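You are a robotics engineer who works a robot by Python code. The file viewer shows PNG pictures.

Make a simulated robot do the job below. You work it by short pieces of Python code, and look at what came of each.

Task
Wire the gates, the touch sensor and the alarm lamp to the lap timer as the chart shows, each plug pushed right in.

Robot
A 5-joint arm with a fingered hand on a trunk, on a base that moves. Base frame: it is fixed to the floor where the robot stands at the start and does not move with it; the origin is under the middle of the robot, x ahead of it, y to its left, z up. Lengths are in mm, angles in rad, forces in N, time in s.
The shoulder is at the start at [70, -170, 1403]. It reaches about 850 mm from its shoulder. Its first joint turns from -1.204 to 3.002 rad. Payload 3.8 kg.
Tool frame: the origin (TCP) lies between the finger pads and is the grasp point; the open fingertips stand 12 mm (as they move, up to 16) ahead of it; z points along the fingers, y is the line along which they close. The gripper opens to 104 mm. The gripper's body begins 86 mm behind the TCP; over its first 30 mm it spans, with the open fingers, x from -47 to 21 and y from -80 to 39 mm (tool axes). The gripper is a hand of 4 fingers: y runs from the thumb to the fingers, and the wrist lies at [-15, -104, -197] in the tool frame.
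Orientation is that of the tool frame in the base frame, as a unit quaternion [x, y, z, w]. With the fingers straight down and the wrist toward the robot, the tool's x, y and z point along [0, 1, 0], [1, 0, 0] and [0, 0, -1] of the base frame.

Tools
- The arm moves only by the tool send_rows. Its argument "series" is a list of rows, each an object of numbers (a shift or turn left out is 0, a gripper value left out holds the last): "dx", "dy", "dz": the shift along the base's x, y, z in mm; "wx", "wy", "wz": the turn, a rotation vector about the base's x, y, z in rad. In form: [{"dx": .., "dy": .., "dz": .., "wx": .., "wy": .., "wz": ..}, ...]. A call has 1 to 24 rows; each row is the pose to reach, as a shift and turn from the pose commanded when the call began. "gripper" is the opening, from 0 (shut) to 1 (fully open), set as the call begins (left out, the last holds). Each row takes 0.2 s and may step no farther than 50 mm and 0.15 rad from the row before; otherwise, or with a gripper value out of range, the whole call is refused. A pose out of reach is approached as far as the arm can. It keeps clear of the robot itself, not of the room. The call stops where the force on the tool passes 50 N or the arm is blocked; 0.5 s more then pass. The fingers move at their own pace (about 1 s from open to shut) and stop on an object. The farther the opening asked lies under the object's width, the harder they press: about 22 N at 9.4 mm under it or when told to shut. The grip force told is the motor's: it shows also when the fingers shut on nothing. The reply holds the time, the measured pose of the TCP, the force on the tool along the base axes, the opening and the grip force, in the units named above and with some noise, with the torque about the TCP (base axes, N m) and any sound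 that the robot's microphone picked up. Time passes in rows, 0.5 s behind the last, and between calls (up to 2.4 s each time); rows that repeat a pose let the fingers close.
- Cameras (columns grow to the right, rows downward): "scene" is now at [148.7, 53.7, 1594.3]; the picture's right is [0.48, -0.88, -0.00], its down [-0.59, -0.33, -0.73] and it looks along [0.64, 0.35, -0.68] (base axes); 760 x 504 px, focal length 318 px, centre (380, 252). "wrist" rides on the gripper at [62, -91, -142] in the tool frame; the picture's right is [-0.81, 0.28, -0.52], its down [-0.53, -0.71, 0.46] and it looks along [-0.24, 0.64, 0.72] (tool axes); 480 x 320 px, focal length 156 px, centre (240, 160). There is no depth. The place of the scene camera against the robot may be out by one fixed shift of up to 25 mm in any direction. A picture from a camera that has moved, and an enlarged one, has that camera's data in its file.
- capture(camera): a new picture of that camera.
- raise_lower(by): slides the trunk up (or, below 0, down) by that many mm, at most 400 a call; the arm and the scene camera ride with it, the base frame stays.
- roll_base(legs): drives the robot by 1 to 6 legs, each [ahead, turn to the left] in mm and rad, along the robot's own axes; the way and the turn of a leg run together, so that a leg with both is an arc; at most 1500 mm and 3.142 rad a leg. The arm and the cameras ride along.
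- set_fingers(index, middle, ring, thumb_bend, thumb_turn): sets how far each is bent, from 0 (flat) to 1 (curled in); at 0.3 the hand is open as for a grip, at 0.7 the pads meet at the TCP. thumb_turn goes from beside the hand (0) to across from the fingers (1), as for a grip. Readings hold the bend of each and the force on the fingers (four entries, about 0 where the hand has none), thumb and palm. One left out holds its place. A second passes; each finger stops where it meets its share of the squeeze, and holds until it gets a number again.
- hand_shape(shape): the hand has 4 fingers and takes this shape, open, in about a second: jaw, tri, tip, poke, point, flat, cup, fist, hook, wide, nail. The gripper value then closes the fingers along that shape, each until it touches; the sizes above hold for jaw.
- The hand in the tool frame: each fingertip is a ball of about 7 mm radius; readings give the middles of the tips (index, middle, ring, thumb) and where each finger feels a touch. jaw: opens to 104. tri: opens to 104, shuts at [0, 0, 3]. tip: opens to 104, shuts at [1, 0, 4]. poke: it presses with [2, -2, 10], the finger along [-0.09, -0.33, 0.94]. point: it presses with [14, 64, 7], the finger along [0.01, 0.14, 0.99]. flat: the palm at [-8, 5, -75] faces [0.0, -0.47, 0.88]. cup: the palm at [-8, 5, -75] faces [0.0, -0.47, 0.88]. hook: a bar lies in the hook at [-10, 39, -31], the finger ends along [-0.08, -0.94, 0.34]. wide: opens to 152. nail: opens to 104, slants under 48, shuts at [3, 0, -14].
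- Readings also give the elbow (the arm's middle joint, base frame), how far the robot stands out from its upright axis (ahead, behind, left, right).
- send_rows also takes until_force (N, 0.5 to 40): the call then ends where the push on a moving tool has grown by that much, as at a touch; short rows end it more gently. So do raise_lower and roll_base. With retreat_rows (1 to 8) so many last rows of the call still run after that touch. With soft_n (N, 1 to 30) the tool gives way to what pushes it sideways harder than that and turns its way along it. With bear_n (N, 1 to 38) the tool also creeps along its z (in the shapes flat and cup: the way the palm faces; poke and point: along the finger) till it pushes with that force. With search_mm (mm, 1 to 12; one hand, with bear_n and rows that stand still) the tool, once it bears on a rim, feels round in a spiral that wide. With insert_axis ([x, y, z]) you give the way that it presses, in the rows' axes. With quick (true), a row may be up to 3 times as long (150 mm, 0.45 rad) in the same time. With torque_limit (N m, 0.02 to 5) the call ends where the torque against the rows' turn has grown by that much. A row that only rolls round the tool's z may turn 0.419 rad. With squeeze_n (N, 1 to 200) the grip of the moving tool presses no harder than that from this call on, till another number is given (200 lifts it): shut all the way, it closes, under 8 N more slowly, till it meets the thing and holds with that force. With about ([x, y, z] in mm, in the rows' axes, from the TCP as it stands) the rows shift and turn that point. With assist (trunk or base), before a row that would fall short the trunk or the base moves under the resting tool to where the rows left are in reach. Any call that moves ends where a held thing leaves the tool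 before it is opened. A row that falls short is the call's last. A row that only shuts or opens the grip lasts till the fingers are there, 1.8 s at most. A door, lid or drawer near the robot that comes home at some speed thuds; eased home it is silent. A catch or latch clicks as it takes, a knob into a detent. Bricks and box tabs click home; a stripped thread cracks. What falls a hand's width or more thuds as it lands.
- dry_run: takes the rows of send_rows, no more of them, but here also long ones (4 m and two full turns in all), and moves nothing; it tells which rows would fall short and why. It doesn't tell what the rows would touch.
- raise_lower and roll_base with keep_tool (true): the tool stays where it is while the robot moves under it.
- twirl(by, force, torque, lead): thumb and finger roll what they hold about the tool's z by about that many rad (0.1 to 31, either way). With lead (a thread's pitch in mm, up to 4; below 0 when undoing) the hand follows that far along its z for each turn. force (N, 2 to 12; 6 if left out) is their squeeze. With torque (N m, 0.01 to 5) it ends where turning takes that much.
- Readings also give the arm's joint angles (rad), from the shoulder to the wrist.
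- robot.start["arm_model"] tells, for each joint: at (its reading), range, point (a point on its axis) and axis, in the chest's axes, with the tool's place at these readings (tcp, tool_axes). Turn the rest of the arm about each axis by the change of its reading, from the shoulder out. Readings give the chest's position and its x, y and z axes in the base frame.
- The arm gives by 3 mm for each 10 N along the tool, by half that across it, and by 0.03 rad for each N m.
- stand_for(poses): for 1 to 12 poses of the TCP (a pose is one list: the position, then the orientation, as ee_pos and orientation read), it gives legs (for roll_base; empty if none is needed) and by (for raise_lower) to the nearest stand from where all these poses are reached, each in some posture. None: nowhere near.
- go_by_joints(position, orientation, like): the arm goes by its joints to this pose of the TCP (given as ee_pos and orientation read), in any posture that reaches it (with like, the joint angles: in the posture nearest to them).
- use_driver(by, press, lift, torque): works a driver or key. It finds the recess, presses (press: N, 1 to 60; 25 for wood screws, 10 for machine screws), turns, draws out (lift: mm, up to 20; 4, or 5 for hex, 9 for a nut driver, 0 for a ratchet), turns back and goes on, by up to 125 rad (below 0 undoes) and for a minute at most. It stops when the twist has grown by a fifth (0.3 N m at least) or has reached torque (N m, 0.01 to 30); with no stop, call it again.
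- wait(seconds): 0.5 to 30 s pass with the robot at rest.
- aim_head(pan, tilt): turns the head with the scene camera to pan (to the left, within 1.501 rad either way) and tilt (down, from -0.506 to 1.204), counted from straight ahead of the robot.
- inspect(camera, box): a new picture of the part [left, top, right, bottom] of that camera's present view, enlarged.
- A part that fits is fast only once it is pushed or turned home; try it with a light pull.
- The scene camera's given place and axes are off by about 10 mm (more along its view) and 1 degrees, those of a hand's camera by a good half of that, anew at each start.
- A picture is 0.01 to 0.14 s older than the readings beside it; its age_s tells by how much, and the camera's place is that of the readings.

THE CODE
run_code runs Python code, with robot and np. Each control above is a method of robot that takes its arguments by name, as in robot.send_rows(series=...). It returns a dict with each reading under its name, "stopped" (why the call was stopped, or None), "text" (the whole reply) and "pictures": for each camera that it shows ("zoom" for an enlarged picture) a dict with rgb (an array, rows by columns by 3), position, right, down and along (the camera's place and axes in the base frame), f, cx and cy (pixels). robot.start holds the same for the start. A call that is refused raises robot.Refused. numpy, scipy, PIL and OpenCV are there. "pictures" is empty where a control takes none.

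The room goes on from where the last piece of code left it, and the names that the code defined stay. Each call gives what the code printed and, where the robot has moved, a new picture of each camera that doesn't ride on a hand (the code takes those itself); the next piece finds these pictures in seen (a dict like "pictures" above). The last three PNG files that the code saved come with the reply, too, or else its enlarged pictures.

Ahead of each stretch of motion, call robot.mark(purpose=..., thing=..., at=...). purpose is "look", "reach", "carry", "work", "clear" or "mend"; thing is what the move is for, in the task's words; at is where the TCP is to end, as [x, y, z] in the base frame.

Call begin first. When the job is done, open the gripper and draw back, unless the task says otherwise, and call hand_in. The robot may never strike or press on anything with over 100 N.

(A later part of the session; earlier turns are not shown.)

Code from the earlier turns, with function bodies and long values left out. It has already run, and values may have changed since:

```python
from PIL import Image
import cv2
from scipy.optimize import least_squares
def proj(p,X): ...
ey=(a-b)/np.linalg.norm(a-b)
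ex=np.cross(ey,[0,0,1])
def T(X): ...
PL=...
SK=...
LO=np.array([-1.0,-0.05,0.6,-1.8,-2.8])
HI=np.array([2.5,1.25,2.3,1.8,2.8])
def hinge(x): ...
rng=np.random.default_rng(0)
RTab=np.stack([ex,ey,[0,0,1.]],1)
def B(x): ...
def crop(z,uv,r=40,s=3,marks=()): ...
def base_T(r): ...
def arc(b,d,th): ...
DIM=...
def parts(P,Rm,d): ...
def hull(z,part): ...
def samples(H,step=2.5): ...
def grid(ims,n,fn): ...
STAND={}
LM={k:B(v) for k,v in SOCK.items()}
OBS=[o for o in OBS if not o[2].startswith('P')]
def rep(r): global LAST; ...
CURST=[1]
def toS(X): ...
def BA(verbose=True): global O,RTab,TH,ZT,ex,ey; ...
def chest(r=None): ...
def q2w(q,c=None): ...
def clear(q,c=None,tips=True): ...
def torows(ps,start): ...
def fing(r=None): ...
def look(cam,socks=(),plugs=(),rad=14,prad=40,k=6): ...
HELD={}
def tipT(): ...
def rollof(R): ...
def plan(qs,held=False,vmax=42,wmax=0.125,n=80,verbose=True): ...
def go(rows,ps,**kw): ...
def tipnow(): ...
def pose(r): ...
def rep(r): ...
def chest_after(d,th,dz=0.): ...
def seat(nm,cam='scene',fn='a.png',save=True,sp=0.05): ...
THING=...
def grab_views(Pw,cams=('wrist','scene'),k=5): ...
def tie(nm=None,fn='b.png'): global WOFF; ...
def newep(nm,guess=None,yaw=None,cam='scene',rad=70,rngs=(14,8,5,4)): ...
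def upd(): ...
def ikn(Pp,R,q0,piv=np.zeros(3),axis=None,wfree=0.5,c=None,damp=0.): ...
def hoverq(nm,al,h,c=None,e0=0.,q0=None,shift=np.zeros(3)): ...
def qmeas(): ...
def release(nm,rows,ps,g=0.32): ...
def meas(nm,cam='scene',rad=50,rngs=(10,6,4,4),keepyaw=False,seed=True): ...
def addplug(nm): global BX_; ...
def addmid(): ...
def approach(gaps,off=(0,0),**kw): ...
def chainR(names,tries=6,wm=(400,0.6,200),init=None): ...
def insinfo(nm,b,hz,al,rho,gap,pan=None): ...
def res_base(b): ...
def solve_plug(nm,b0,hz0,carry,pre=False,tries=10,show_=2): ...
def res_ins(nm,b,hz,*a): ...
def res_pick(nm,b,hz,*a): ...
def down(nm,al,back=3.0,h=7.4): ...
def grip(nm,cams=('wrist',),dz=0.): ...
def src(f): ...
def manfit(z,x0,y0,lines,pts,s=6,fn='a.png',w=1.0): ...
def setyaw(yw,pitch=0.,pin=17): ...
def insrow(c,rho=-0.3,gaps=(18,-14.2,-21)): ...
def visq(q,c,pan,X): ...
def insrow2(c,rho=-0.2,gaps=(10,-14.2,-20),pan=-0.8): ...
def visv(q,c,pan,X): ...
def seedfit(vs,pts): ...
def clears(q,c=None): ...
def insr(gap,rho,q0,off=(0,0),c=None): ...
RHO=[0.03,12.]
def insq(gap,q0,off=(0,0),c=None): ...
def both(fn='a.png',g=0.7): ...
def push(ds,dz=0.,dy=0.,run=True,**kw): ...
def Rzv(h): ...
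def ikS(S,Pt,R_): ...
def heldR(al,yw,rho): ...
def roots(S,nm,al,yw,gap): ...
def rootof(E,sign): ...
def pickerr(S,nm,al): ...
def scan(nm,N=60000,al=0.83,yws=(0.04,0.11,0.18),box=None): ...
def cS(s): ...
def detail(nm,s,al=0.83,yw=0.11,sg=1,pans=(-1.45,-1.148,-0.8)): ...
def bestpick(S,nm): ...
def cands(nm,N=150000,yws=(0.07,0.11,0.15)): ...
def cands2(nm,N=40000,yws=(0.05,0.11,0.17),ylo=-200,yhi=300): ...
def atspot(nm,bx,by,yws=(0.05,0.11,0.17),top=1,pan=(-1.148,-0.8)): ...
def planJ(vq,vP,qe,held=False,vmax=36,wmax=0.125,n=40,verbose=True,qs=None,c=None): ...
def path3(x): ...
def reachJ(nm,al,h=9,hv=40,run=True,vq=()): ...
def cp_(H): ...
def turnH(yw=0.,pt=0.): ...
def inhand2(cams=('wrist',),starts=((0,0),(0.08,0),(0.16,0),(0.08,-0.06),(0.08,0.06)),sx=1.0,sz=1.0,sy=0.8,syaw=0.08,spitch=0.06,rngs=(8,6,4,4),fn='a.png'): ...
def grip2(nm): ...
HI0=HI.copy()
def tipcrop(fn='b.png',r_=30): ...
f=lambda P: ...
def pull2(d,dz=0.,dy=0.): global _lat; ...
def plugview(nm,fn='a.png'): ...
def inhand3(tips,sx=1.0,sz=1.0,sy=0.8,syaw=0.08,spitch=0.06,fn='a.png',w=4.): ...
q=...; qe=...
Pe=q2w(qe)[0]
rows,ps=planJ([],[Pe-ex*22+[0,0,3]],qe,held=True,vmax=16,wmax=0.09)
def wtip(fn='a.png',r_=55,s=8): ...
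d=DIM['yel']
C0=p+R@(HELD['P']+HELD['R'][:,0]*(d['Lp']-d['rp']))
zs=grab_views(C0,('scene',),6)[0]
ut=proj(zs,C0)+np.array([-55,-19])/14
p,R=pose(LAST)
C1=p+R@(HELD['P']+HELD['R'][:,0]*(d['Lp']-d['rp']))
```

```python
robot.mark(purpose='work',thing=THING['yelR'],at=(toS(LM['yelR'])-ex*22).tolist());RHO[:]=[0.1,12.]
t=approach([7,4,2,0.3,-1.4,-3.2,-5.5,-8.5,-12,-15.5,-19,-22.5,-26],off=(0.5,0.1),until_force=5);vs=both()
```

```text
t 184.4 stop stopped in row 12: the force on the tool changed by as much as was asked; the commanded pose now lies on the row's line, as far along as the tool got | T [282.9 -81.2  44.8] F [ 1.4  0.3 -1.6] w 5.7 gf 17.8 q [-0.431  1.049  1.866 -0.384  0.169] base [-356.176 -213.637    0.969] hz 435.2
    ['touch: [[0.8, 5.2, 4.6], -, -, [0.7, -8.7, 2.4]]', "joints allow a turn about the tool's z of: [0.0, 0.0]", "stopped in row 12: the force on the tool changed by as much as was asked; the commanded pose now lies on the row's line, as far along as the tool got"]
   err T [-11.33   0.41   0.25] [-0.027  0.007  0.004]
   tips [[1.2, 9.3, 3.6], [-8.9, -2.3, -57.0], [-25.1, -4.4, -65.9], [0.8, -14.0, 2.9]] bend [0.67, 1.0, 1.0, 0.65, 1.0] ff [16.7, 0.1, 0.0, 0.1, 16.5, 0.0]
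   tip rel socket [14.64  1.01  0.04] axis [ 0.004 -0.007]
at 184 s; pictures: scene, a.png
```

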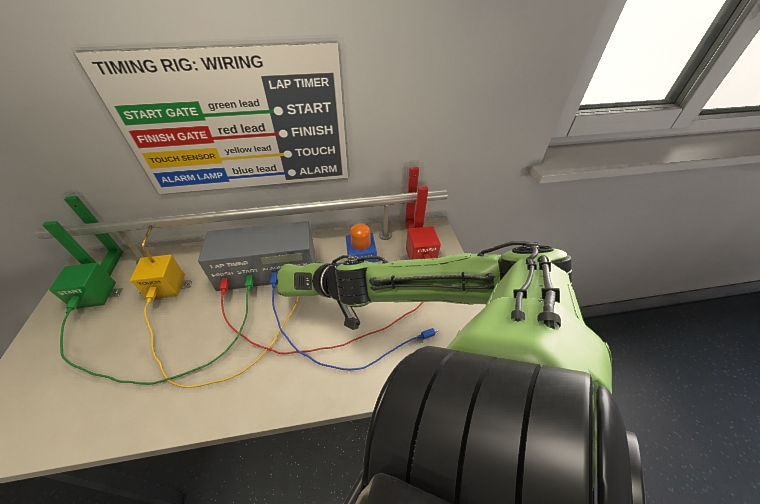

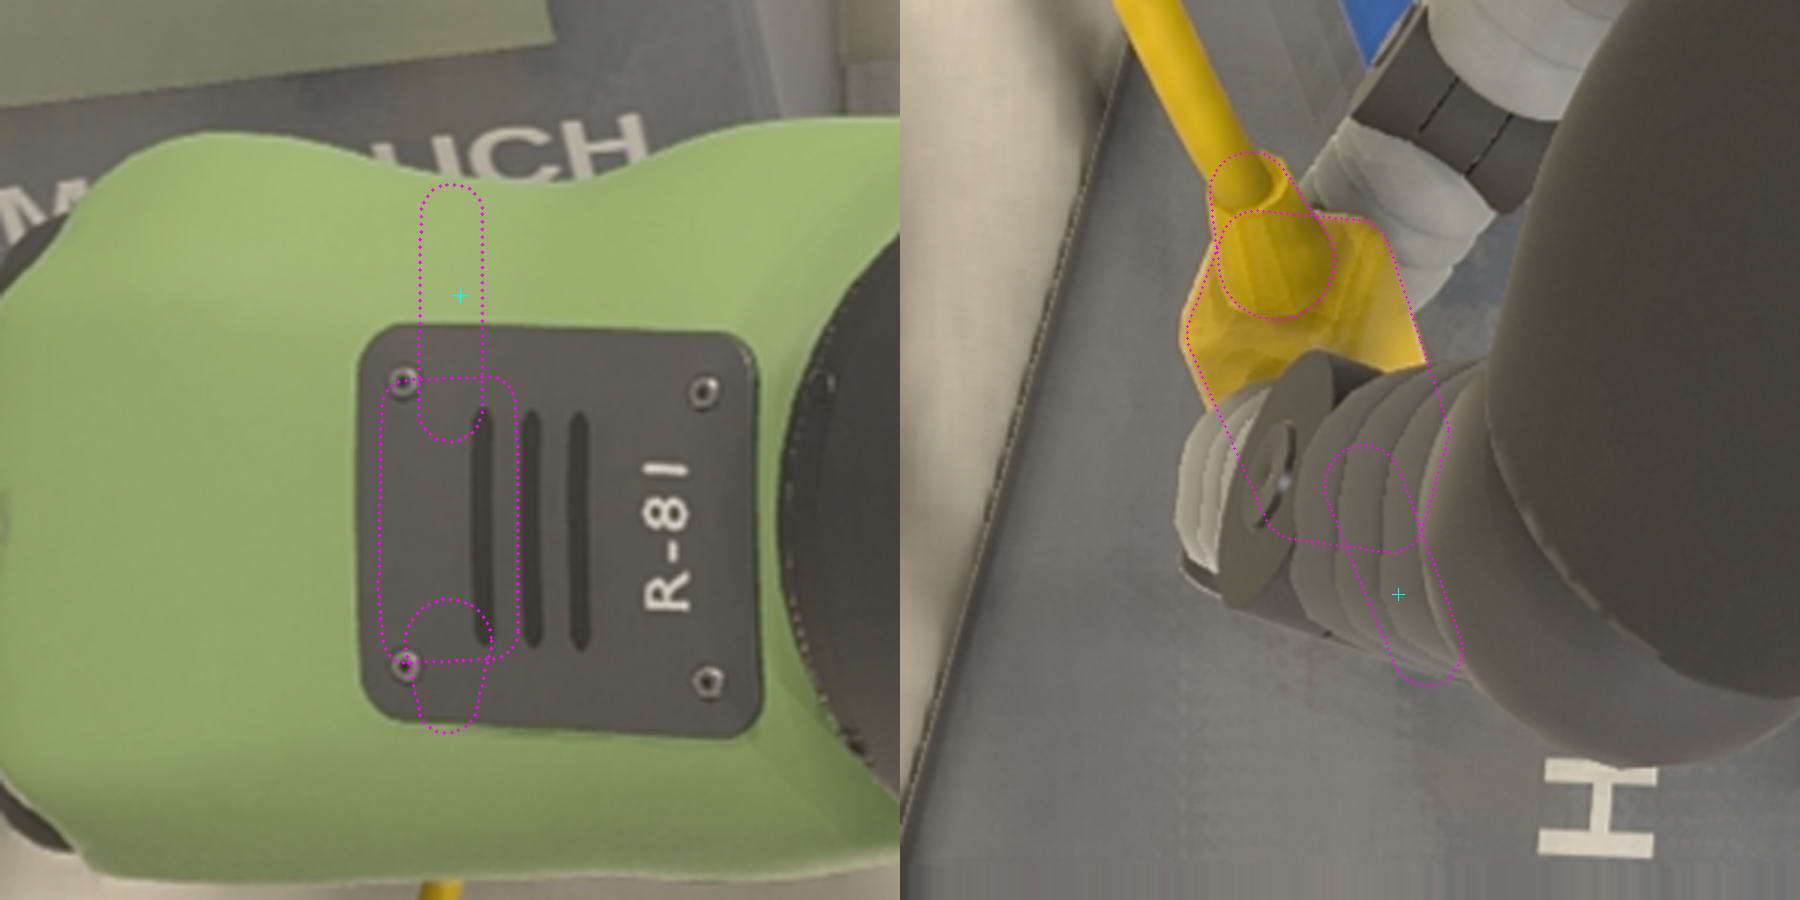

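```python
def push2(ds,d0,dz=0.,dy=0.,**kw):
    q=qmeas();st=q2w(q);X0=st[0]+st[1]@tipT();a=HELD['R'][:,0];aw=st[1]@a;ps=[];r0=rollof(st[1])
    for d in ds:
        lat=(np.array([0,0,dz])+ey*dy)*np.clip((d-d0)/(ds[-1]-d0),0,1)
        q=least_squares(lambda q:(lambda P,R:np.r_[5*(P+R@tipT()-X0-ex*d-lat),100*(R@a-aw),RHO[1]*(rollof(R)-r0)])(*q2w(q)),q).x;ps.append(q2w(q))
    r=rep(robot.send_rows(series=torows(ps,st),**kw));fing();return tipnow()
RHO[1]=18.
t=push2([3,6,9,12,15,17.5,20,22,24,25.2],5,dz=1.6,dy=-1.2,until_force=21)
```

```text
t 186.7 stop None | T [301.7 -81.7  48.1] F [-14.2  -0.7  -1.8] w 6.7 gf 22.0 q [-0.403  1.051  1.778 -0.272  0.199] base [-358.121 -214.104    0.969] hz 435.4
    ['touch: [[2.3, 2.9, 3.9], -, -, [6.2, -10.0, 2.5]]', "joints allow a turn about the tool's z of: [0.0, 0.0]"]
   tips [[0.9, 7.1, 4.2], [-9.2, -1.8, -59.4], [-26.4, -4.2, -65.7], [6.6, -15.2, 3.7]] bend [0.7, 1.0, 1.0, 0.64, 0.98] ff [22.2, 0.0, 0.0, 0.0, 24.3, 0.0]
   tip rel socket [33.4   1.08  3.2 ] axis [ 0.011 -0.008]
at 187 s; pictures: scene
```

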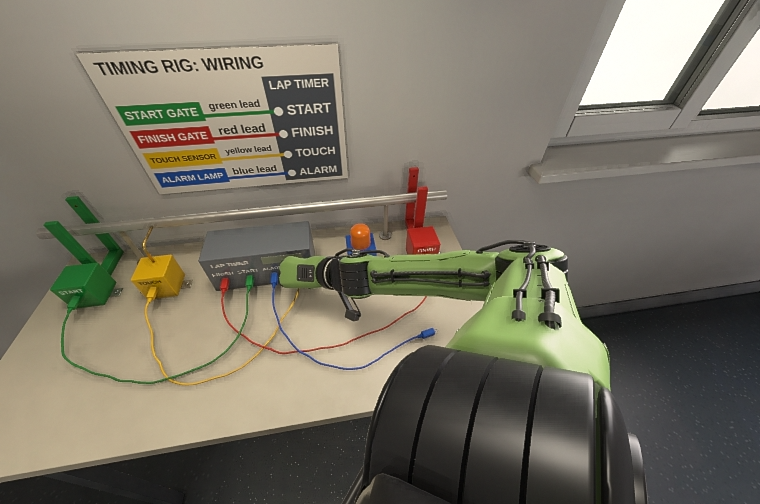

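```python
vs=both();Hk=cp_(HELD);addmid();addmid();addmid()
v2=inhand2(starts=((0,0),(-0.06,0),(0,0.05),(0,-0.05)),sy=2,sx=4,sz=3,rngs=(16,10,6,4),fn='b.png');tipnow();Hw=cp_(HELD);HELD.update(Hk)
```

```text
[-3.9  -0.51 -3.16  0.11 -0.01 -0.05] 0.33 63
    [-4.7  -1.16 -2.66  0.02  0.   -0.02] 0.18 46
    [-2.52 -1.15 -3.04 -0.01  0.05 -0.04] 0.32 16
    [-5.02 -0.72 -2.89  0.08  0.02  0.01] 0.26 64
inhand dx [-5.02 -0.72 -2.89] [0.081 0.016 0.006] [0. 0. 0.] fit 0.26 64 | pinch in plug [-16.7  -0.4   1.7] axis tool [-0.685 -0.001  0.729] axis T [ 1.     0.021 -0.022]
   tip rel socket [28.34  1.31 -0.43] axis [ 0.021 -0.022]
at 187 s; pictures: a.png, b.png
```

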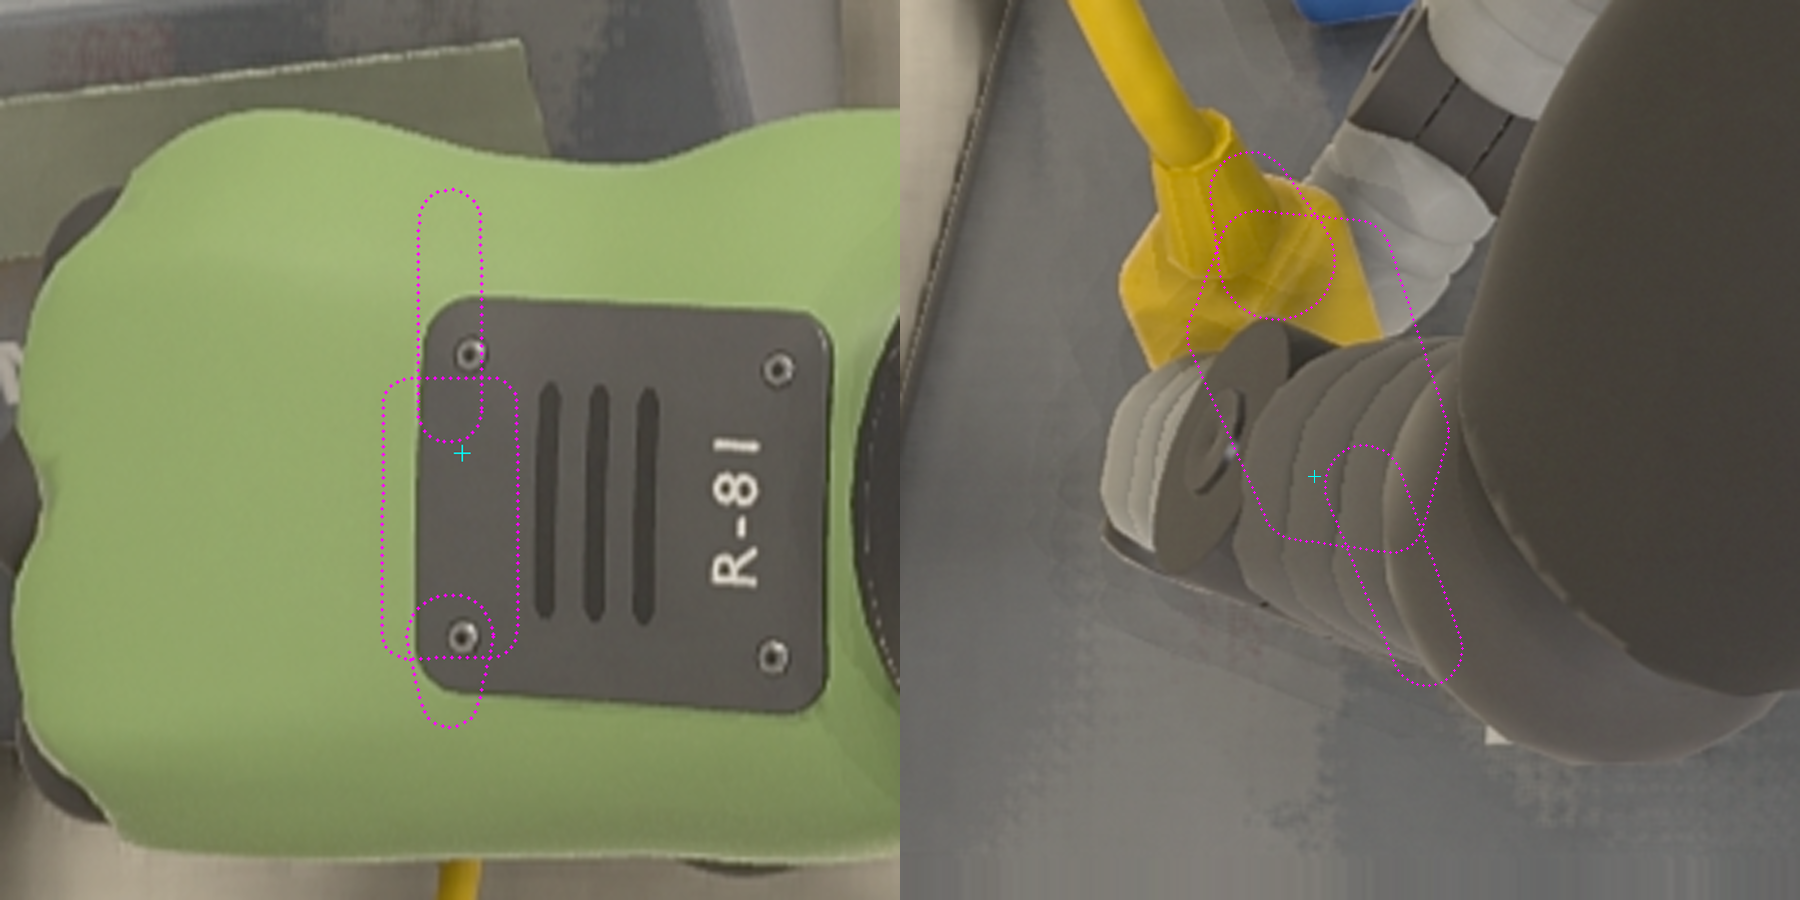

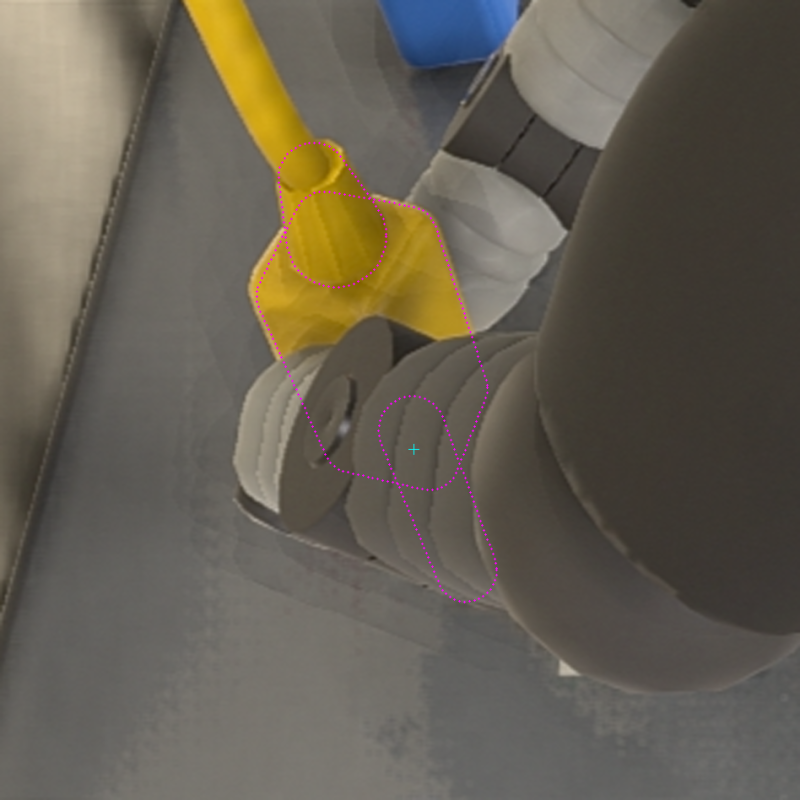

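```python
HELD.update(Hw);print(clears(qmeas()))
t=push([0.3,1.2,2.7,4.2,5.6,6.6],dz=-2.8,dy=-0.3,until_force=11)
```

```text
[(9, 0, 7.0)]
t 188.7 stop stopped in row 6: the force on the tool changed by as much as was asked; the commanded pose now lies on the row's line, as far along as the tool got | T [303.3 -80.5  45.9] F [-8.8 -6.7  3.9] w 6.5 gf 21.6 q [-0.393  1.035  1.759 -0.251  0.194] base [-358.227 -214.602    0.969] hz 435.4
    ['touch: [[2.3, 3.3, 4.2], -, -, [5.2, -11.4, 2.9]]', "joints allow a turn about the tool's z of: [0.0, 0.0]", 'heard: snap', "stopped in row 6: the force on the tool changed by as much as was asked; the commanded pose now lies on the row's line, as far along as the tool got"]
   tips [[0.9, 7.1, 4.2], [-9.2, -1.8, -59.4], [-26.4, -4.2, -65.7], [5.2, -14.9, 3.0]] bend [0.7, 1.0, 1.0, 0.64, 0.99] ff [21.1, 0.0, 0.0, 0.0, 25.6, 0.0]
   tip rel socket [29.97  2.65 -2.63] axis [ 0.02  -0.021]
at 189 s; pictures: scene
```

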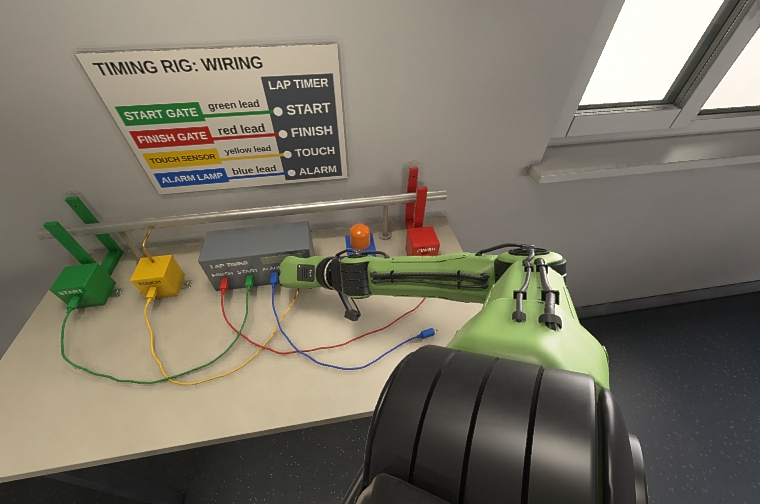

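```python
pull2(7.2,dz=0.4,dy=-1.6)
```

```text
t 189.7 stop None | T [302.1 -81.6  45.5] F [ 4.2 -0.6  1.6] w 6.2 gf 21.8 q [-0.408  1.051  1.784 -0.279  0.197] base [-356.074 -214.662    0.97 ] hz 435.6
    ['mean force: [3.86, 1.3, 1.73]', 'touch: [[0.8, 4.3, 4.0], -, -, [3.3, -9.9, 2.5]]', "joints allow a turn about the tool's z of: [0.0, 0.0]"]
   tips [[0.6, 7.9, 3.7], [-9.2, -1.8, -59.4], [-26.4, -4.2, -65.7], [2.5, -14.3, 3.0]] bend [0.68, 1.0, 1.0, 0.64, 1.0] ff [21.1, 0.0, 0.1, 0.1, 20.8, 0.0]
   tip rel socket [28.79  1.41 -3.12] axis [ 0.021 -0.024]
   mean force T [ 4.1 -0.3  1.7]
at 190 s; pictures: scene
```

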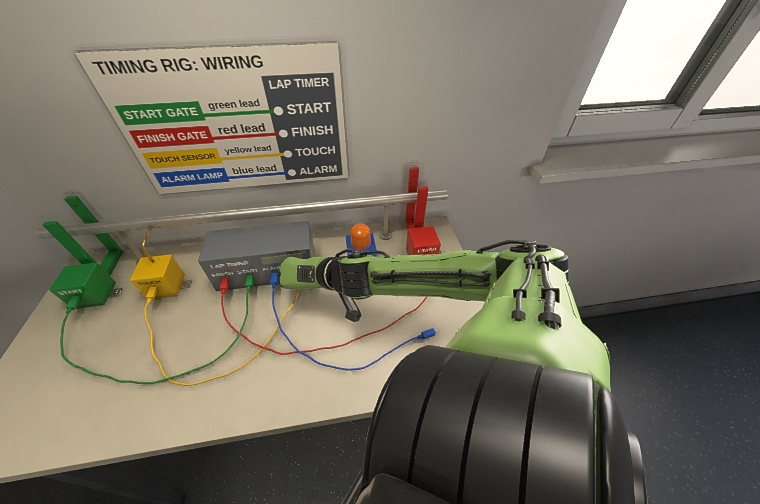

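```python
im=newep('bluR');Image.fromarray(im).save('a.png');b0,hz0=base_T(LAST);print(b0,hz0)
for h in (0.85,0.9,b0[2],1.02):
  for al in (0.78,0.83):
    hzs=np.arange(380,660,2.);S=np.c_[np.full(len(hzs),b0[0]),np.full(len(hzs),b0[1]),np.full(len(hzs),h),hzs];q,e=pickerr(S,'bluR',al);i=np.nanargmin(abs(e));print(round(h,2),al,hzs[i],round(e[i],3),q[i].round(2))
HI[1]=1.35
for h in (0.85,0.9,b0[2]):
  for hz in (440,480,520,550):
    s=np.array([b0[0],b0[1],h,hz]);print(round(h,2),hz,[[(d[0],d[1][1],d[2]) if d else None for d in detail('bluR',s,0.8,yw,pans=(-1.148,))[1:]] for yw in (-0.02,0.1)])
HI[:]=HI0
```

```text
bluR scene T [ 125.9 -354.6    6.6] moved [-0.1 -0.1  0. ] yaw -1.373 fit 0.22 69 
[-356.074 -214.662    0.97 ] 435.5819083725182
0.85 0.78 380.0 0.186 [-0.66  0.94  2.41 -1.93  0.96]
0.85 0.83 380.0 0.279 [-0.61  0.84  2.39 -1.95  0.87]
0.9 0.78 380.0 0.084 [-0.78  1.08  2.42 -1.93  1.15]
0.9 0.83 380.0 0.181 [-0.72  0.97  2.4  -1.97  1.03]
0.97 0.78 392.0 0.006 [-0.94  1.21  2.39 -1.89  1.37]
0.97 0.83 380.0 0.024 [-0.89  1.18  2.41 -1.96  1.3 ]
1.02 0.78 406.0 0.002 [-1.01  1.22  2.35 -1.85  1.47]
1.02 0.83 392.0 -0.007 [-0.99  1.22  2.38 -1.92  1.42]
0.85 440 [[None, None], [None, None]]
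0.85 480 [[(-0.12, 1.2, (-12.5, 2)), (-0.05, 1.18, (10.1, 9, 3))], [(-0.12, 1.13, (-11.3, 2)), (-0.06, 1.12, (10.6, 5, 3))]]
0.85 520 [[(0.04, 0.99, (-11.7, 2)), (0.15, 0.96, (10.1, 9, 3))], [(-0.03, 0.95, (-10.6, 2)), (0.06, 0.95, (10.6, 5, 3))]]
0.85 550 [[(0.22, 0.85, (-13.7, 2)), (0.46, 0.78, (10.1, 9, 3))], [(0.05, 0.85, (-10.6, 2)), (0.17, 0.84, (10.6, 5, 3))]]
0.9 440 [[None, None], [None, None]]
0.9 480 [[(-0.27, 1.3, (-11.8, 2)), (-0.21, 1.29, (10.1, 9, 3))], [(-0.25, 1.2, (-11.0, 0)), (-0.19, 1.2, (10.5, 5, 3))]]
0.9 520 [[(-0.13, 1.07, (-9.4, 2)), (-0.05, 1.06, (10.1, 9, 3))], [(-0.17, 1.0, (-7.5, 2)), (-0.1, 1.01, (10.5, 5, 3))]]
0.9 550 [[(-0.02, 0.93, (-9.6, 2)), (0.09, 0.92, (10.1, 9, 3))], [(-0.12, 0.89, (-6.3, 2)), (-0.03, 0.9, (10.5, 5, 3))]]
0.97 440 [[None, None], [None, None]]
0.97 480 [[None, None], [(-0.39, 1.31, (-22.7, 0)), (-0.35, 1.32, (10.5, 5, 3))]]
0.97 520 [[(-0.3, 1.16, (-9.1, 2)), (-0.25, 1.16, (10.1, 9, 3))], [(-0.33, 1.06, (-14.2, 0)), (-0.27, 1.08, (10.5, 5, 3))]]
0.97 550 [[(-0.23, 1.01, (-6.7, 2)), (-0.15, 1.01, (10.1, 9, 3))], [(-0.3, 0.94, (-9.3, 0)), (-0.23, 0.96, (10.5, 5, 3))]]
at 190 s; pictures: a.png
```

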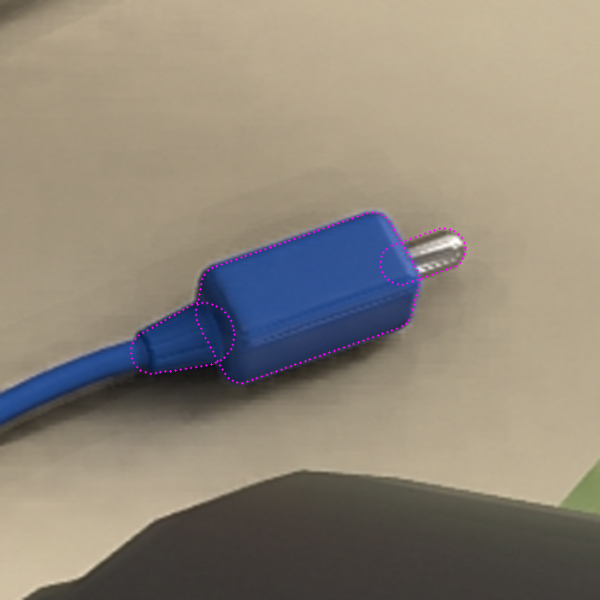

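```python
nm='bluR';D,THs=np.meshgrid(np.arange(-260,1,20.),np.arange(-0.2,0.31,0.025));Bs=np.array([arc(b0,d,t) for d,t in zip(D.ravel(),THs.ravel())]);out=[]
hzs=np.arange(400,640,3.)
for (d,t),b in zip(zip(D.ravel(),THs.ravel()),Bs):
    S=np.c_[np.tile(b,(len(hzs),1)),hzs];q,e=pickerr(S,nm,0.82);ok=(q>=LO).all(1)&(q<=HI).all(1)&(q[:,2]>0.9)&(abs(e)<0.012)
    if not ok.any(): continue
    i=np.where(ok)[0][np.argmin(abs(e[ok]))];hp=hzs[i];S2=np.c_[np.tile(b,(14,1)),hp+np.arange(0,140,10.)]
    r=np.array([rootof(roots(S2,nm,0.82,yw,g)[0],1) for yw in (-0.04,0.05,0.14) for g in (10,-13)]).T
    for j in np.where(np.isfinite(r).all(1))[0]:
        R_=heldR(0.82,0.02,r[j,2]);Pt=np.array([321-10-9.9-20,SK[nm][1],40.7])-R_@np.array([0,-2.7,3.6]);qi=ikS(S2[j][None],Pt,R_)[0][0];v=visq(qi,cS(S2[j]),-1.148,B([311,SK[nm][1],39.7]))
        out.append((round(max(0,-1-v[0])/6+np.ptp(r[j])*3+max(0,abs(r[j]).max()-0.45)*4-d/300+abs(S2[j,3]-hp)/200+abs(hp-435)/200,2),d,round(t,3),b.round(2).tolist(),hp,S2[j,3],r[j].round(2).tolist(),v,q[i].round(2).tolist(),qi.round(2).tolist()))
out.sort(key=lambda a:a[0])
for o in out[:14]: print(o)
```

```text
(np.float64(5.77), np.float64(-60.0), np.float64(0.3), [-382.14, -268.46, 1.27], np.float64(460.0), np.float64(550.0), [-0.53, -0.49, -0.54, -0.5, -0.57, -0.52], (-26.6, 0), [-0.98, 1.02, 2.11, -1.78, 1.47], [-0.82, 1.14, 1.61, -0.62, 0.18])
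(np.float64(5.82), np.float64(-60.0), np.float64(0.3), [-382.14, -268.46, 1.27], np.float64(460.0), np.float64(560.0), [-0.51, -0.47, -0.53, -0.49, -0.59, -0.52], (-25.6, 0), [-0.98, 1.02, 2.11, -1.78, 1.47], [-0.78, 1.09, 1.57, -0.61, 0.11])
(np.float64(5.92), np.float64(-60.0), np.float64(0.3), [-382.14, -268.46, 1.27], np.float64(460.0), np.float64(570.0), [-0.5, -0.46, -0.53, -0.48, -0.61, -0.54], (-24.5, 0), [-0.98, 1.02, 2.11, -1.78, 1.47], [-0.73, 1.04, 1.54, -0.59, 0.05])
(np.float64(6.12), np.float64(-60.0), np.float64(0.3), [-382.14, -268.46, 1.27], np.float64(460.0), np.float64(580.0), [-0.49, -0.44, -0.54, -0.48, -0.65, -0.55], (-23.5, 0), [-0.98, 1.02, 2.11, -1.78, 1.47], [-0.69, 0.99, 1.5, -0.58, -0.01])
at 190 s; pictures: none, as the robot has not moved
```

```python
D,THs=np.meshgrid(np.arange(-300,1,20.),np.arange(-0.2,0.7,0.05));picks=[]
for d,t in zip(D.ravel(),THs.ravel()):
    b=arc(b0,d,t);S=np.c_[np.tile(b,(len(hzs),1)),hzs]
    for al in (0.78,0.82):
        q,e=pickerr(S,nm,al);ok=(q>=LO+[0.03,0,0,0,0]).all(1)&(q<=HI).all(1)&(q[:,2]>0.9)&(abs(e)<0.012)
        if ok.any(): i=np.where(ok)[0][np.argmin(abs(e[ok]))];picks.append((d,t,b,hzs[i],al,q[i]))
print(len(picks));out=[]
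for d,t,b,hp,al,qp_ in picks:
    G=np.array([(dt,dz) for dt in np.arange(-0.45,0.01,0.05) for dz in (0,30,50,70,90,110)]);S2=np.c_[np.tile(b[:2],(len(G),1)),b[2]+G[:,0],hp+G[:,1]]
    r=np.array([rootof(roots(S2,nm,al,yw,g)[0],1) for yw in (-0.04,0.05,0.14) for g in (10,-13)]).T
    for j in np.where(np.isfinite(r).all(1)&(np.ptp(r,axis=1)<0.22))[0]:
        R_=heldR(al,0.02,r[j,2]);Pt=np.array([321-10-9.9-20,SK[nm][1],40.7])-R_@np.array([0,-2.7,3.6]);qi=ikS(S2[j][None],Pt,R_)[0][0];v=visq(qi,cS(S2[j]),-1.148,B([311,SK[nm][1],39.7]))
        out.append((round(min(1.2,max(0,-2-v[0])/8)+np.ptp(r[j])*3+max(0,abs(r[j]).max()-0.45)*4-d/300+abs(t)+G[j,1]/250+abs(hp-435)/250+(0.3+abs(G[j,0])*1.5)*(abs(G[j,0])>0.01),2),d,round(t,3),b.round(2).tolist(),hp,al,G[j].round(2).tolist(),r[j].round(2).tolist(),v,qp_.round(2).tolist(),qi.round(2).tolist()))
out.sort(key=lambda a:a[0])
for o in out[:12]: print(*o)
```

```text
116
2.26 -60.0 0.25 [-383.51, -267.85, 1.22] 454.0 0.78 [-0.0, 90.0] [-0.44, -0.4, -0.44, -0.4, -0.45, -0.4] (-29.9, 0) [-0.96, 1.06, 2.15, -1.77, 1.47] [-0.81, 1.18, 1.62, -0.54, 0.24]
2.35 -80.0 0.25 [-392.65, -285.58, 1.22] 454.0 0.78 [-0.0, 90.0] [-0.37, -0.32, -0.38, -0.33, -0.39, -0.34] (-28.0, 0) [-0.88, 1.03, 2.12, -1.79, 1.39] [-0.75, 1.15, 1.58, -0.49, 0.23]
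2.4 -100.0 0.3 [-399.51, -304.32, 1.27] 469.0 0.78 [-0.0, 70.0] [-0.39, -0.35, -0.39, -0.34, -0.39, -0.34] (-31.7, 0) [-0.84, 0.98, 2.05, -1.76, 1.37] [-0.79, 1.19, 1.56, -0.5, 0.32]
2.45 -120.0 0.3 [-408.2, -322.25, 1.27] 466.0 0.78 [-0.0, 70.0] [-0.33, -0.28, -0.33, -0.28, -0.33, -0.28] (-29.6, 0) [-0.77, 0.97, 2.03, -1.79, 1.31] [-0.74, 1.18, 1.53, -0.45, 0.31]
2.48 -100.0 0.35 [-397.2, -305.25, 1.32] 481.0 0.78 [-0.0, 70.0] [-0.43, -0.39, -0.43, -0.39, -0.44, -0.39] (-33.4, 0) [-0.88, 0.96, 2.02, -1.73, 1.43] [-0.82, 1.17, 1.53, -0.51, 0.32]
2.5 -80.0 0.3 [-390.83, -286.39, 1.27] 469.0 0.78 [-0.0, 90.0] [-0.41, -0.37, -0.42, -0.38, -0.45, -0.4] (-30.1, 0) [-0.91, 1.0, 2.08, -1.75, 1.44] [-0.76, 1.11, 1.53, -0.5, 0.21]
2.54 -60.0 0.25 [-383.51, -267.85, 1.22] 454.0 0.78 [-0.0, 110.0] [-0.4, -0.35, -0.42, -0.37, -0.46, -0.4] (-27.0, 0) [-0.96, 1.06, 2.15, -1.77, 1.47] [-0.73, 1.07, 1.54, -0.49, 0.12]
2.58 -120.0 0.35 [-405.43, -323.37, 1.32] 481.0 0.78 [-0.0, 70.0] [-0.37, -0.33, -0.37, -0.33, -0.38, -0.34] (-32.4, 0) [-0.81, 0.95, 1.99, -1.75, 1.37] [-0.76, 1.14, 1.49, -0.47, 0.3]
2.58 -80.0 0.35 [-388.98, -287.13, 1.32] 481.0 0.78 [-0.0, 70.0] [-0.49, -0.46, -0.49, -0.45, -0.49, -0.45] (-33.1, 0) [-0.95, 0.98, 2.04, -1.71, 1.49] [-0.88, 1.19, 1.57, -0.55, 0.34]
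2.59 -80.0 0.25 [-392.65, -285.58, 1.22] 454.0 0.78 [-0.0, 110.0] [-0.33, -0.28, -0.36, -0.3, -0.4, -0.33] (-24.8, 0) [-0.88, 1.03, 2.12, -1.79, 1.39] [-0.67, 1.05, 1.5, -0.44, 0.12]
2.59 -100.0 0.3 [-399.51, -304.32, 1.27] 469.0 0.78 [-0.0, 90.0] [-0.35, -0.3, -0.37, -0.32, -0.39, -0.34] (-28.5, 0) [-0.84, 0.98, 2.05, -1.76, 1.37] [-0.7, 1.09, 1.49, -0.45, 0.2]
2.61 -100.0 0.35 [-397.2, -305.25, 1.32] 472.0 0.82 [-0.0, 70.0] [-0.49, -0.45, -0.48, -0.44, -0.49, -0.45] (-30.1, 0) [-0.87, 0.97, 2.03, -1.78, 1.4] [-0.83, 1.19, 1.57, -0.58, 0.29]
at 190 s; pictures: none, as the robot has not moved
```

```python
Hy=cp_(HELD)
a=np.array([-0.70,0,0.714]);Hb=dict(col='blu',sock='bluR',R=np.stack([a,[0,1,0],np.cross(a,[0,1,0])],1),P=np.array([0.5,-2,3.4])+a*19.5);HELD.update(Hb)
for (d,t,hz,dt) in ((-80,0.25,545,0),(-80,0.25,565,0),(-80,0.25,560,-0.1),(-80,0.25,560,-0.18),(-60,0.22,560,-0.18)):
    b=arc(b0,d,t);c=cS([b[0],b[1],b[2]+dt,hz]);RHO[:]=[-0.3,4];qf=insq(10,np.array([-0.7,1.1,1.55,-0.45,0.15]),c=c);qd=insq(-13,qf,c=c);print(d,t,hz,dt,qf.round(2),round(rollof(q2w(qf,c)[1]),2),round(rollof(q2w(qd,c)[1]),2),[visq(qf,c,pan,B([311,-240,40])) for pan in (-1.148,-0.7)])
    for pan in (-1.148,-0.7):
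        def f(q):
            P,R=q2w(q,c);tip=P+R@tipT();t_=T(tip);v=np.delete(visv(q,c,pan,tip),[5,9]);return np.r_[hinge(0-v)/1.5,(q-qf)/0.3,hinge(t_[0]-290)/5,hinge(42-t_[2])/5]
        s=min((least_squares(f,qf+rng.normal(0,0.15,5),max_nfev=30) for k in range(5)),key=lambda s:s.cost);P,R=q2w(s.x,c);print('     ',pan,round(s.cost,1),s.x.round(2),T(P+R@tipT()).round(),(RTab.T@R@a).round(2),round(rollof(R),2),visq(s.x,c,pan,P+R@tipT()))
HELD.update(Hy)
```

```text
-80 0.25 545 0 [-0.75  1.14  1.57 -0.47  0.19] -0.39 -0.34 [(-26.2, 0), (-20.1, 0)]
      -1.148 0.7 [-0.68  1.2   1.71 -0.39 -0.1 ] [ 290. -118.   96.] [0.91 0.39 0.11] -0.39 (-0.1, 2)
      -0.7 0.6 [-0.74  1.2   1.7  -0.45 -0.09] [ 290. -160.   76.] [0.93 0.35 0.08] -0.47 (-0.1, 2)
-80 0.25 565 0 [-0.67  1.04  1.49 -0.41  0.09] -0.36 -0.3 [(-22.0, 0), (-16.1, 0)]
      -1.148 0.4 [-0.64  1.07  1.61 -0.34 -0.15] [ 290. -149.   77.] [0.94 0.32 0.08] -0.36 (-0.1, 2)
      -0.7 0.4 [-0.69  1.06  1.6  -0.4  -0.15] [ 290. -190.   59.] [0.96 0.27 0.06] -0.44 (-0.1, 2)
-80 0.25 560 -0.1 [-0.56  0.98  1.47 -0.28  0.01] -0.2 -0.12 [(-9.7, 2), (-10.8, 2)]
      -1.148 0.3 [-0.6   0.97  1.55 -0.32 -0.19] [ 290. -231.   42.] [0.99 0.16 0.06] -0.32 (-0.1, 2)
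      -0.7 0.3 [-0.62  0.98  1.55 -0.32 -0.2 ] [ 290. -237.   42.] [0.98 0.17 0.06] -0.35 (-0.1, 2)
-80 0.25 560 -0.18 [-0.46  0.9   1.4  -0.08 -0.03] -0.01 0.1 [(-11.8, 2), (-12.7, 2)]
      -1.148 0.3 [-0.5   0.88  1.46 -0.06 -0.24] [ 290. -228.   42.] [0.98 0.16 0.09] -0.11 (-0.1, 2)
      -0.7 0.3 [-0.51  0.9   1.47 -0.05 -0.25] [ 290. -224.   48.] [0.98 0.19 0.1 ] -0.11 (-0.1, 2)
-60 0.22 560 -0.18 [-0.48  0.9   1.43 -0.08 -0.05] -0.02 0.09 [(-11.1, 2), (-12.4, 2)]
      -1.148 0.3 [-0.59  0.95  1.51 -0.11 -0.23] [ 290. -255.   42.] [0.98 0.17 0.07] -0.21 (-0.1, 2)
      -0.7 0.3 [-0.53  0.9   1.49 -0.06 -0.25] [ 290. -230.   44.] [0.98 0.17 0.09] -0.12 (-0.1, 2)
at 190 s; pictures: none, as the robot has not moved
```

```python
for d in (-60,-80,-110,-140,-170):
  for al in (0.76,0.80):
    ts=np.arange(0,0.4,0.005);S=np.array([[*arc(b0,d,t),hz0] for t in ts]);q,e=pickerr(S,'bluR',al);i=np.nanargmin(abs(e));print(d,al,round(ts[i],3),S[i].round(2),q[i].round(2))
```

```text
-60 0.76 0.16 [-385.92 -266.64    1.13  435.58] [-0.87  1.08  2.2  -1.8   1.37]
-60 0.8 0.195 [-384.99 -267.13    1.16  435.58] [-0.89  1.07  2.19 -1.83  1.38]
-80 0.76 0.165 [-395.69 -284.06    1.13  435.58] [-0.79  1.04  2.18 -1.82  1.29]
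-80 0.8 0.2 [-394.45 -284.71    1.17  435.58] [-0.81  1.04  2.17 -1.85  1.3 ]
-110 0.76 0.185 [-409.57 -310.6     1.15  435.58] [-0.69  1.    2.13 -1.84  1.2 ]
-110 0.8 0.22 [-407.85 -311.46    1.19  435.58] [-0.71  1.01  2.12 -1.87  1.22]
-140 0.76 0.21 [-422.6  -337.55    1.18  435.58] [-0.6   0.97  2.08 -1.85  1.14]
-140 0.8 0.245 [-420.4  -338.62    1.21  435.58] [-0.63  0.98  2.07 -1.88  1.16]
-170 0.76 0.24 [-434.57 -365.      1.21  435.58] [-0.52  0.95  2.02 -1.86  1.09]
-170 0.8 0.27 [-432.25 -366.06    1.24  435.58] [-0.54  0.95  2.02 -1.89  1.1 ]
at 190 s; pictures: none, as the robot has not moved
```

```python
alB=0.775;a=np.array([-np.cos(alB),0,np.sin(alB)]);HELD.update(col='blu',sock='bluR',R=np.stack([a,[0,1,0],np.cross(a,[0,1,0])],1),P=np.array([0.5,-2,3.4])+a*19.5)
dB,tB=-65.,0.175;b=arc(b0,dB,tB)
for hz in (545,565,585):
    c=cS([*b,hz]);qf=insq(10,np.array([-0.7,1.1,1.55,-0.45,0.15]),c=c);qd=insq(-13,qf,c=c);print(hz,qf.round(2),round(rollof(q2w(qf,c)[1]),2),round(rollof(q2w(qd,c)[1]),2),visq(qf,c,-1.148,B([311,-240,40])),clears(qd,c))
    def f(q):
        P,R=q2w(q,c);tip=P+R@tipT();t_=T(tip);v=np.delete(visv(q,c,-1.148,tip),[5,9]);return np.r_[hinge(0-v)/1.5,(q-qf)/0.3,hinge(t_[0]-290)/5,hinge(42-t_[2])/5,(t_[1]+240)/80]
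    s=min((least_squares(f,qf+rng.normal(0,0.15,5),max_nfev=30) for k in range(5)),key=lambda s:s.cost);P,R=q2w(s.x,c);print('     ',round(s.cost,1),s.x.round(2),T(P+R@tipT()).round(),(RTab.T@R@a).round(2),round(rollof(R),2),visq(s.x,c,-1.148,P+R@tipT()))
HELD.update(Hy)
cB=chest_after(dB,tB,0);print(pickerr(np.array([[*b,hz0]]),'bluR',alB))
for h in (10,30,50):
    qh,Ph,Rh=hoverq('bluR',alB,h,cB);print(h,T(Ph).round(),'now',T(q2w(qh)[0]).round(),clear(qh),clear(qh,cB))
```

```text
545 [-0.69  1.11  1.57 -0.39  0.15] -0.3 -0.24 (-17.2, 0) [(5, 3, 8.6), (7, 3, 8.2), (9, 3, 6.6)]
      0.6 [-0.75  1.11  1.61 -0.32 -0.16] [ 290. -220.   42.] [0.95 0.31 0.06] -0.44 (-0.1, 2)
565 [-0.63  1.01  1.49 -0.31  0.06] -0.26 -0.19 (-12.0, 0) [(5, 3, 8.6), (7, 3, 8.3), (9, 3, 6.6)]
      0.4 [-0.68  1.02  1.55 -0.29 -0.18] [ 290. -229.   42.] [0.97 0.23 0.05] -0.39 (-0.1, 2)
585 [-0.57  0.94  1.4  -0.24 -0.01] -0.23 -0.15 (-9.5, 2) [(5, 3, 8.6), (7, 3, 8.5), (9, 3, 6.6)]
      0.3 [-0.62  0.93  1.47 -0.26 -0.21] [ 290. -234.   42.] [0.98 0.17 0.05] -0.35 (-0.1, 2)
(array([[-0.86 ,  1.07 ,  2.193, -1.818,  1.354]]), array([-0.003]))
hover turn [-0.015 -0.008  0.002] [-0.83  1.07  2.22 -1.87  1.32]
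10 [ 125. -349.   22.] now [ 135. -380.   21.] (9.1, 9, 11) (9.4, 9, 11)
hover turn [-0.012 -0.051  0.053] [-0.92  1.17  2.29 -1.89  1.43]
30 [ 125. -349.   42.] now [ 135. -380.   41.] (28.4, 9, 11) (28.7, 9, 11)
hover turn [-0.063 -0.058  0.164] [-1.04  1.3   2.36 -1.9   1.48]
50 [ 124. -349.   61.] now [ 135. -380.   61.] (48.3, 9, 11) (48.6, 9, 11)
at 190 s; pictures: none, as the robot has not moved
```

```python
qh,Ph,Rh=hoverq('bluR',alB,8,cB);q0=qmeas();P,R=q2w(q0);print((RTab.T@R[:,2]).round(2),(RTab.T@R[:,1]).round(2))
X=B([238,-135,100]);qe=least_squares(lambda q:np.r_[q2w(q)[0]-X,5*(q-(0.55*qh+0.45*q0))],[-0.65,1.1,2.15,-1.2,0.7]).x;print(qe.round(2),T(q2w(qe,cB)[0]).round(),clear(qe,cB))
q1=ikn(P-R[:,2]*25+[0,0,12],R,q0);print(q1.round(2))
rows,ps=planJ([0.5*(q0+q1)],[P-R[:,2]*22+[0,0,14],P-R[:,2]*50+[0,0,22]-ey*10],qe,vmax=28)
```

```text
hover turn [-0.01  -0.006  0.001] [-0.83  1.06  2.21 -1.86  1.33]
[ 0.71  0.16 -0.68] [-0.02  0.98  0.21]
[-0.49  1.22  2.26 -1.22  0.8 ] [183. -89. 100.] (85.6, 9, 11)
[-0.5   1.24  1.93 -0.45  0.39]
   [302. -82.  46.] (6.5, 9, 0)  [-0.4   1.04  1.77 -0.27  0.19] z [ 0.71  0.16 -0.68] y [-0.02  0.98  0.21]
   [296. -83.  57.] (13.0, 9, 0)  [-0.43  1.11  1.83 -0.34  0.26] z [ 0.7   0.13 -0.7 ] y [-0.    0.98  0.19]
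   [289. -87.  67.] (19.9, 7, 0)  [-0.47  1.18  1.9  -0.43  0.36] z [ 0.68  0.09 -0.72] y [0.04 0.99 0.16]
   [282. -91.  77.] (26.7, 7, 0)  [-0.5   1.25  1.97 -0.55  0.46] z [ 0.67  0.04 -0.75] y [0.1  0.99 0.14]
   [274. -97.  85.] (34.4, 5, 0)  [-0.52  1.3   2.04 -0.67  0.57] z [ 0.65 -0.02 -0.76] y [0.18 0.98 0.12]
   [ 266. -104.   92.] (41.6, 5, 0)  [-0.54  1.34  2.1  -0.8   0.67] z [ 0.62 -0.08 -0.78] y [0.27 0.96 0.12]
   [ 256. -114.   97.] (49.4, 5, 0)  [-0.56  1.36  2.16 -0.93  0.77] z [ 0.59 -0.13 -0.79] y [0.37 0.92 0.12]
   [ 246. -125.  100.] (57.7, 5, 0)  [-0.54  1.32  2.22 -1.07  0.82] z [ 0.56 -0.19 -0.81] y [0.48 0.86 0.14]
   [ 238. -135.  100.] (64.7, 5, 0)  [-0.49  1.22  2.26 -1.22  0.8 ] z [ 0.53 -0.24 -0.81] y [0.58 0.8  0.15]
end mismatch 0.0 max dq 0.04 min clear (10.3, 9, 0)
8 rows: every row is in reach
at 190 s; pictures: scene
```

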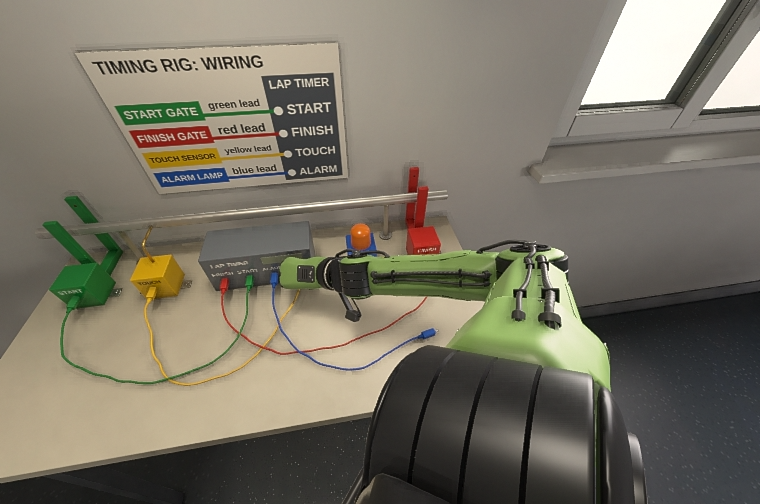

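```python
r=release('yelR',rows,ps,g=0.3);fing();addplug('yelR')
robot.mark(purpose='reach',thing=THING['bluR'],at=B([PL['bluR'][0],PL['bluR'][1],8]).tolist())
r=rep(robot.roll_base(legs=[[dB,tB]]));CURST[0]=11;STAND[11]=STAND[10].copy()
ims=look('scene',['bluR'],[]);BA(False);print(STAND[11])
try: ims.append(cv2.resize(newep('bluR'),(360,360)))
except Exception as e: print(e)
for n in ('yelR','bluL'):
    try: ims.append(cv2.resize(seat(n,save=False),(360,360)))
    except Exception as e: print(n,e)
grid(ims,4,'a.png')
```

```text
t 194.4 stop None | T [ 236.  -135.1   97.5] F [ 0.3 -0.3 -0.1] w 31.6 gf 0.1 q [-0.49   1.208  2.265 -1.229  0.787] base [-356.481 -214.595    0.969] hz 435.6
    ["joints allow a turn about the tool's z of: [0.0, 0.0]"]
   err T [-2.05 -0.16 -2.48] [-0.003  0.005 -0.004]
   tips [[0.3, 22.9, 3.5], [-7.9, -3.1, -47.7], [-25.4, -7.6, -56.2], [-0.2, -23.6, 2.9]] bend [0.57, 0.93, 0.95, 0.57, 1.0] ff [0.1, 0.0, 0.0, 0.0, 0.1, 0.1]
t 195.6 stop None | T [183.4 -86.8  97.3] F [0.4 0.  0.5] w 31.6 gf 0.1 q [-0.49   1.208  2.262 -1.227  0.785] base [-386.781 -268.061    1.145] hz 435.4
s28 bluR off px [-1.6 -2.5] [13.0, 6.0, 42.0, 120.0] 
[0.642 0.638 0.001]
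bluR scene T [ 124.4 -355.1    6.6] moved [-1.4 -0.5  0. ] yaw -1.393 fit 0.26 76 
yelR gap -0.02 y,z [-0.08 -0.  ] roll,pitch,yaw [0.45  0.01  0.043] 0.43 47
bluL float division by zero
at 196 s; pictures: scene, a.png
```

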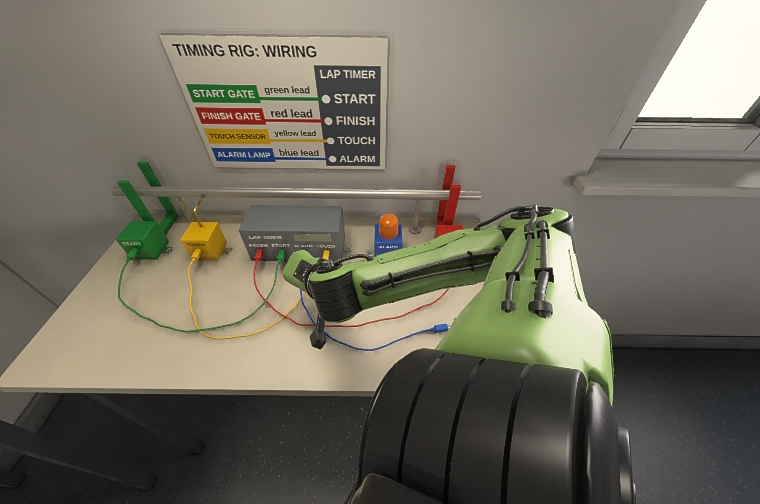

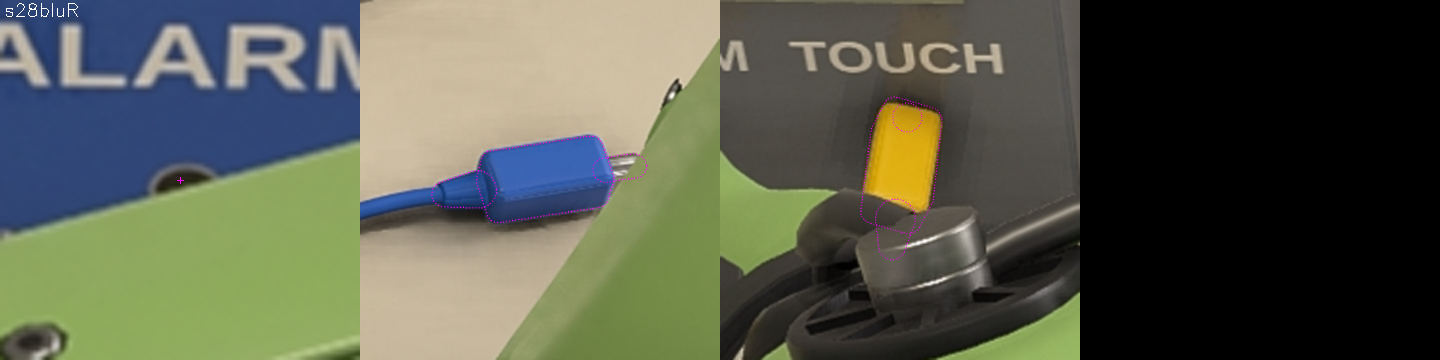

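```python
print(OBS[-1][0],OBS[-1][2]);OBS.pop();STAND[11]=STAND[10].copy();BA(False);STAND[11]=STAND[10].copy()*0.5;print(STAND[11],T(LM['bluR']))
im=meas('bluR');Image.fromarray(im).save('a.png');b1,hz1=base_T(LAST)
print([(al,round(float(pickerr(np.array([[*b1,hz1]]),'bluR',al)[1][0]),3)) for al in (0.75,0.76,0.775,0.79)])
qh,Ph,Rh=hoverq('bluR',alB,8);q0=qmeas();qm=0.5*(q0+qh);print(T(q2w(qm)[0]).round())
rows,ps=plan([qh],vmax=33)
```

```text
s28 bluR
[-0.102 -0.073 -0.   ] [ 320.996 -239.772   39.777]
bluR scene T [ 125.7 -354.6    6.6] moved [ 1.2  0.5 -0. ] yaw -1.372 fit 0.16 76 
[(0.75, -0.044), (0.76, -0.03), (0.775, -0.009), (0.79, 0.012)]
hover turn [-0.014 -0.008  0.002] [-0.85  1.07  2.22 -1.86  1.34]
[ 164. -215.   36.]
   [183. -87.  97.] (82.7, 9, 11)  [-0.49  1.2   2.25 -1.22  0.78]
   [ 181. -111.   82.] (67.4, 9, 11)  [-0.52  1.19  2.25 -1.28  0.84]
   [ 178. -137.   67.] (53.8, 9, 11)  [-0.56  1.18  2.25 -1.35  0.89]
   [ 174. -163.   55.] (41.7, 9, 11)  [-0.6   1.16  2.24 -1.41  0.95]
   [ 169. -190.   44.] (31.4, 9, 11)  [-0.63  1.15  2.24 -1.48  1.01]
   [ 164. -217.   35.] (22.9, 9, 11)  [-0.67  1.14  2.23 -1.54  1.06]
   [ 157. -244.   28.] (16.1, 9, 11)  [-0.71  1.12  2.23 -1.61  1.12]
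   [ 150. -271.   23.] (11.2, 5, 11)  [-0.74  1.11  2.23 -1.67  1.18]
   [ 142. -298.   20.] (8.2, 5, 11)  [-0.78  1.1   2.22 -1.74  1.23]
   [ 133. -325.   19.] (6.9, 9, 11)  [-0.82  1.08  2.22 -1.8   1.29]
   [ 125. -349.   20.] (7.4, 9, 11)  [-0.85  1.07  2.22 -1.86  1.34]
11 rows: every row is in reach
at 196 s; pictures: scene, a.png
```

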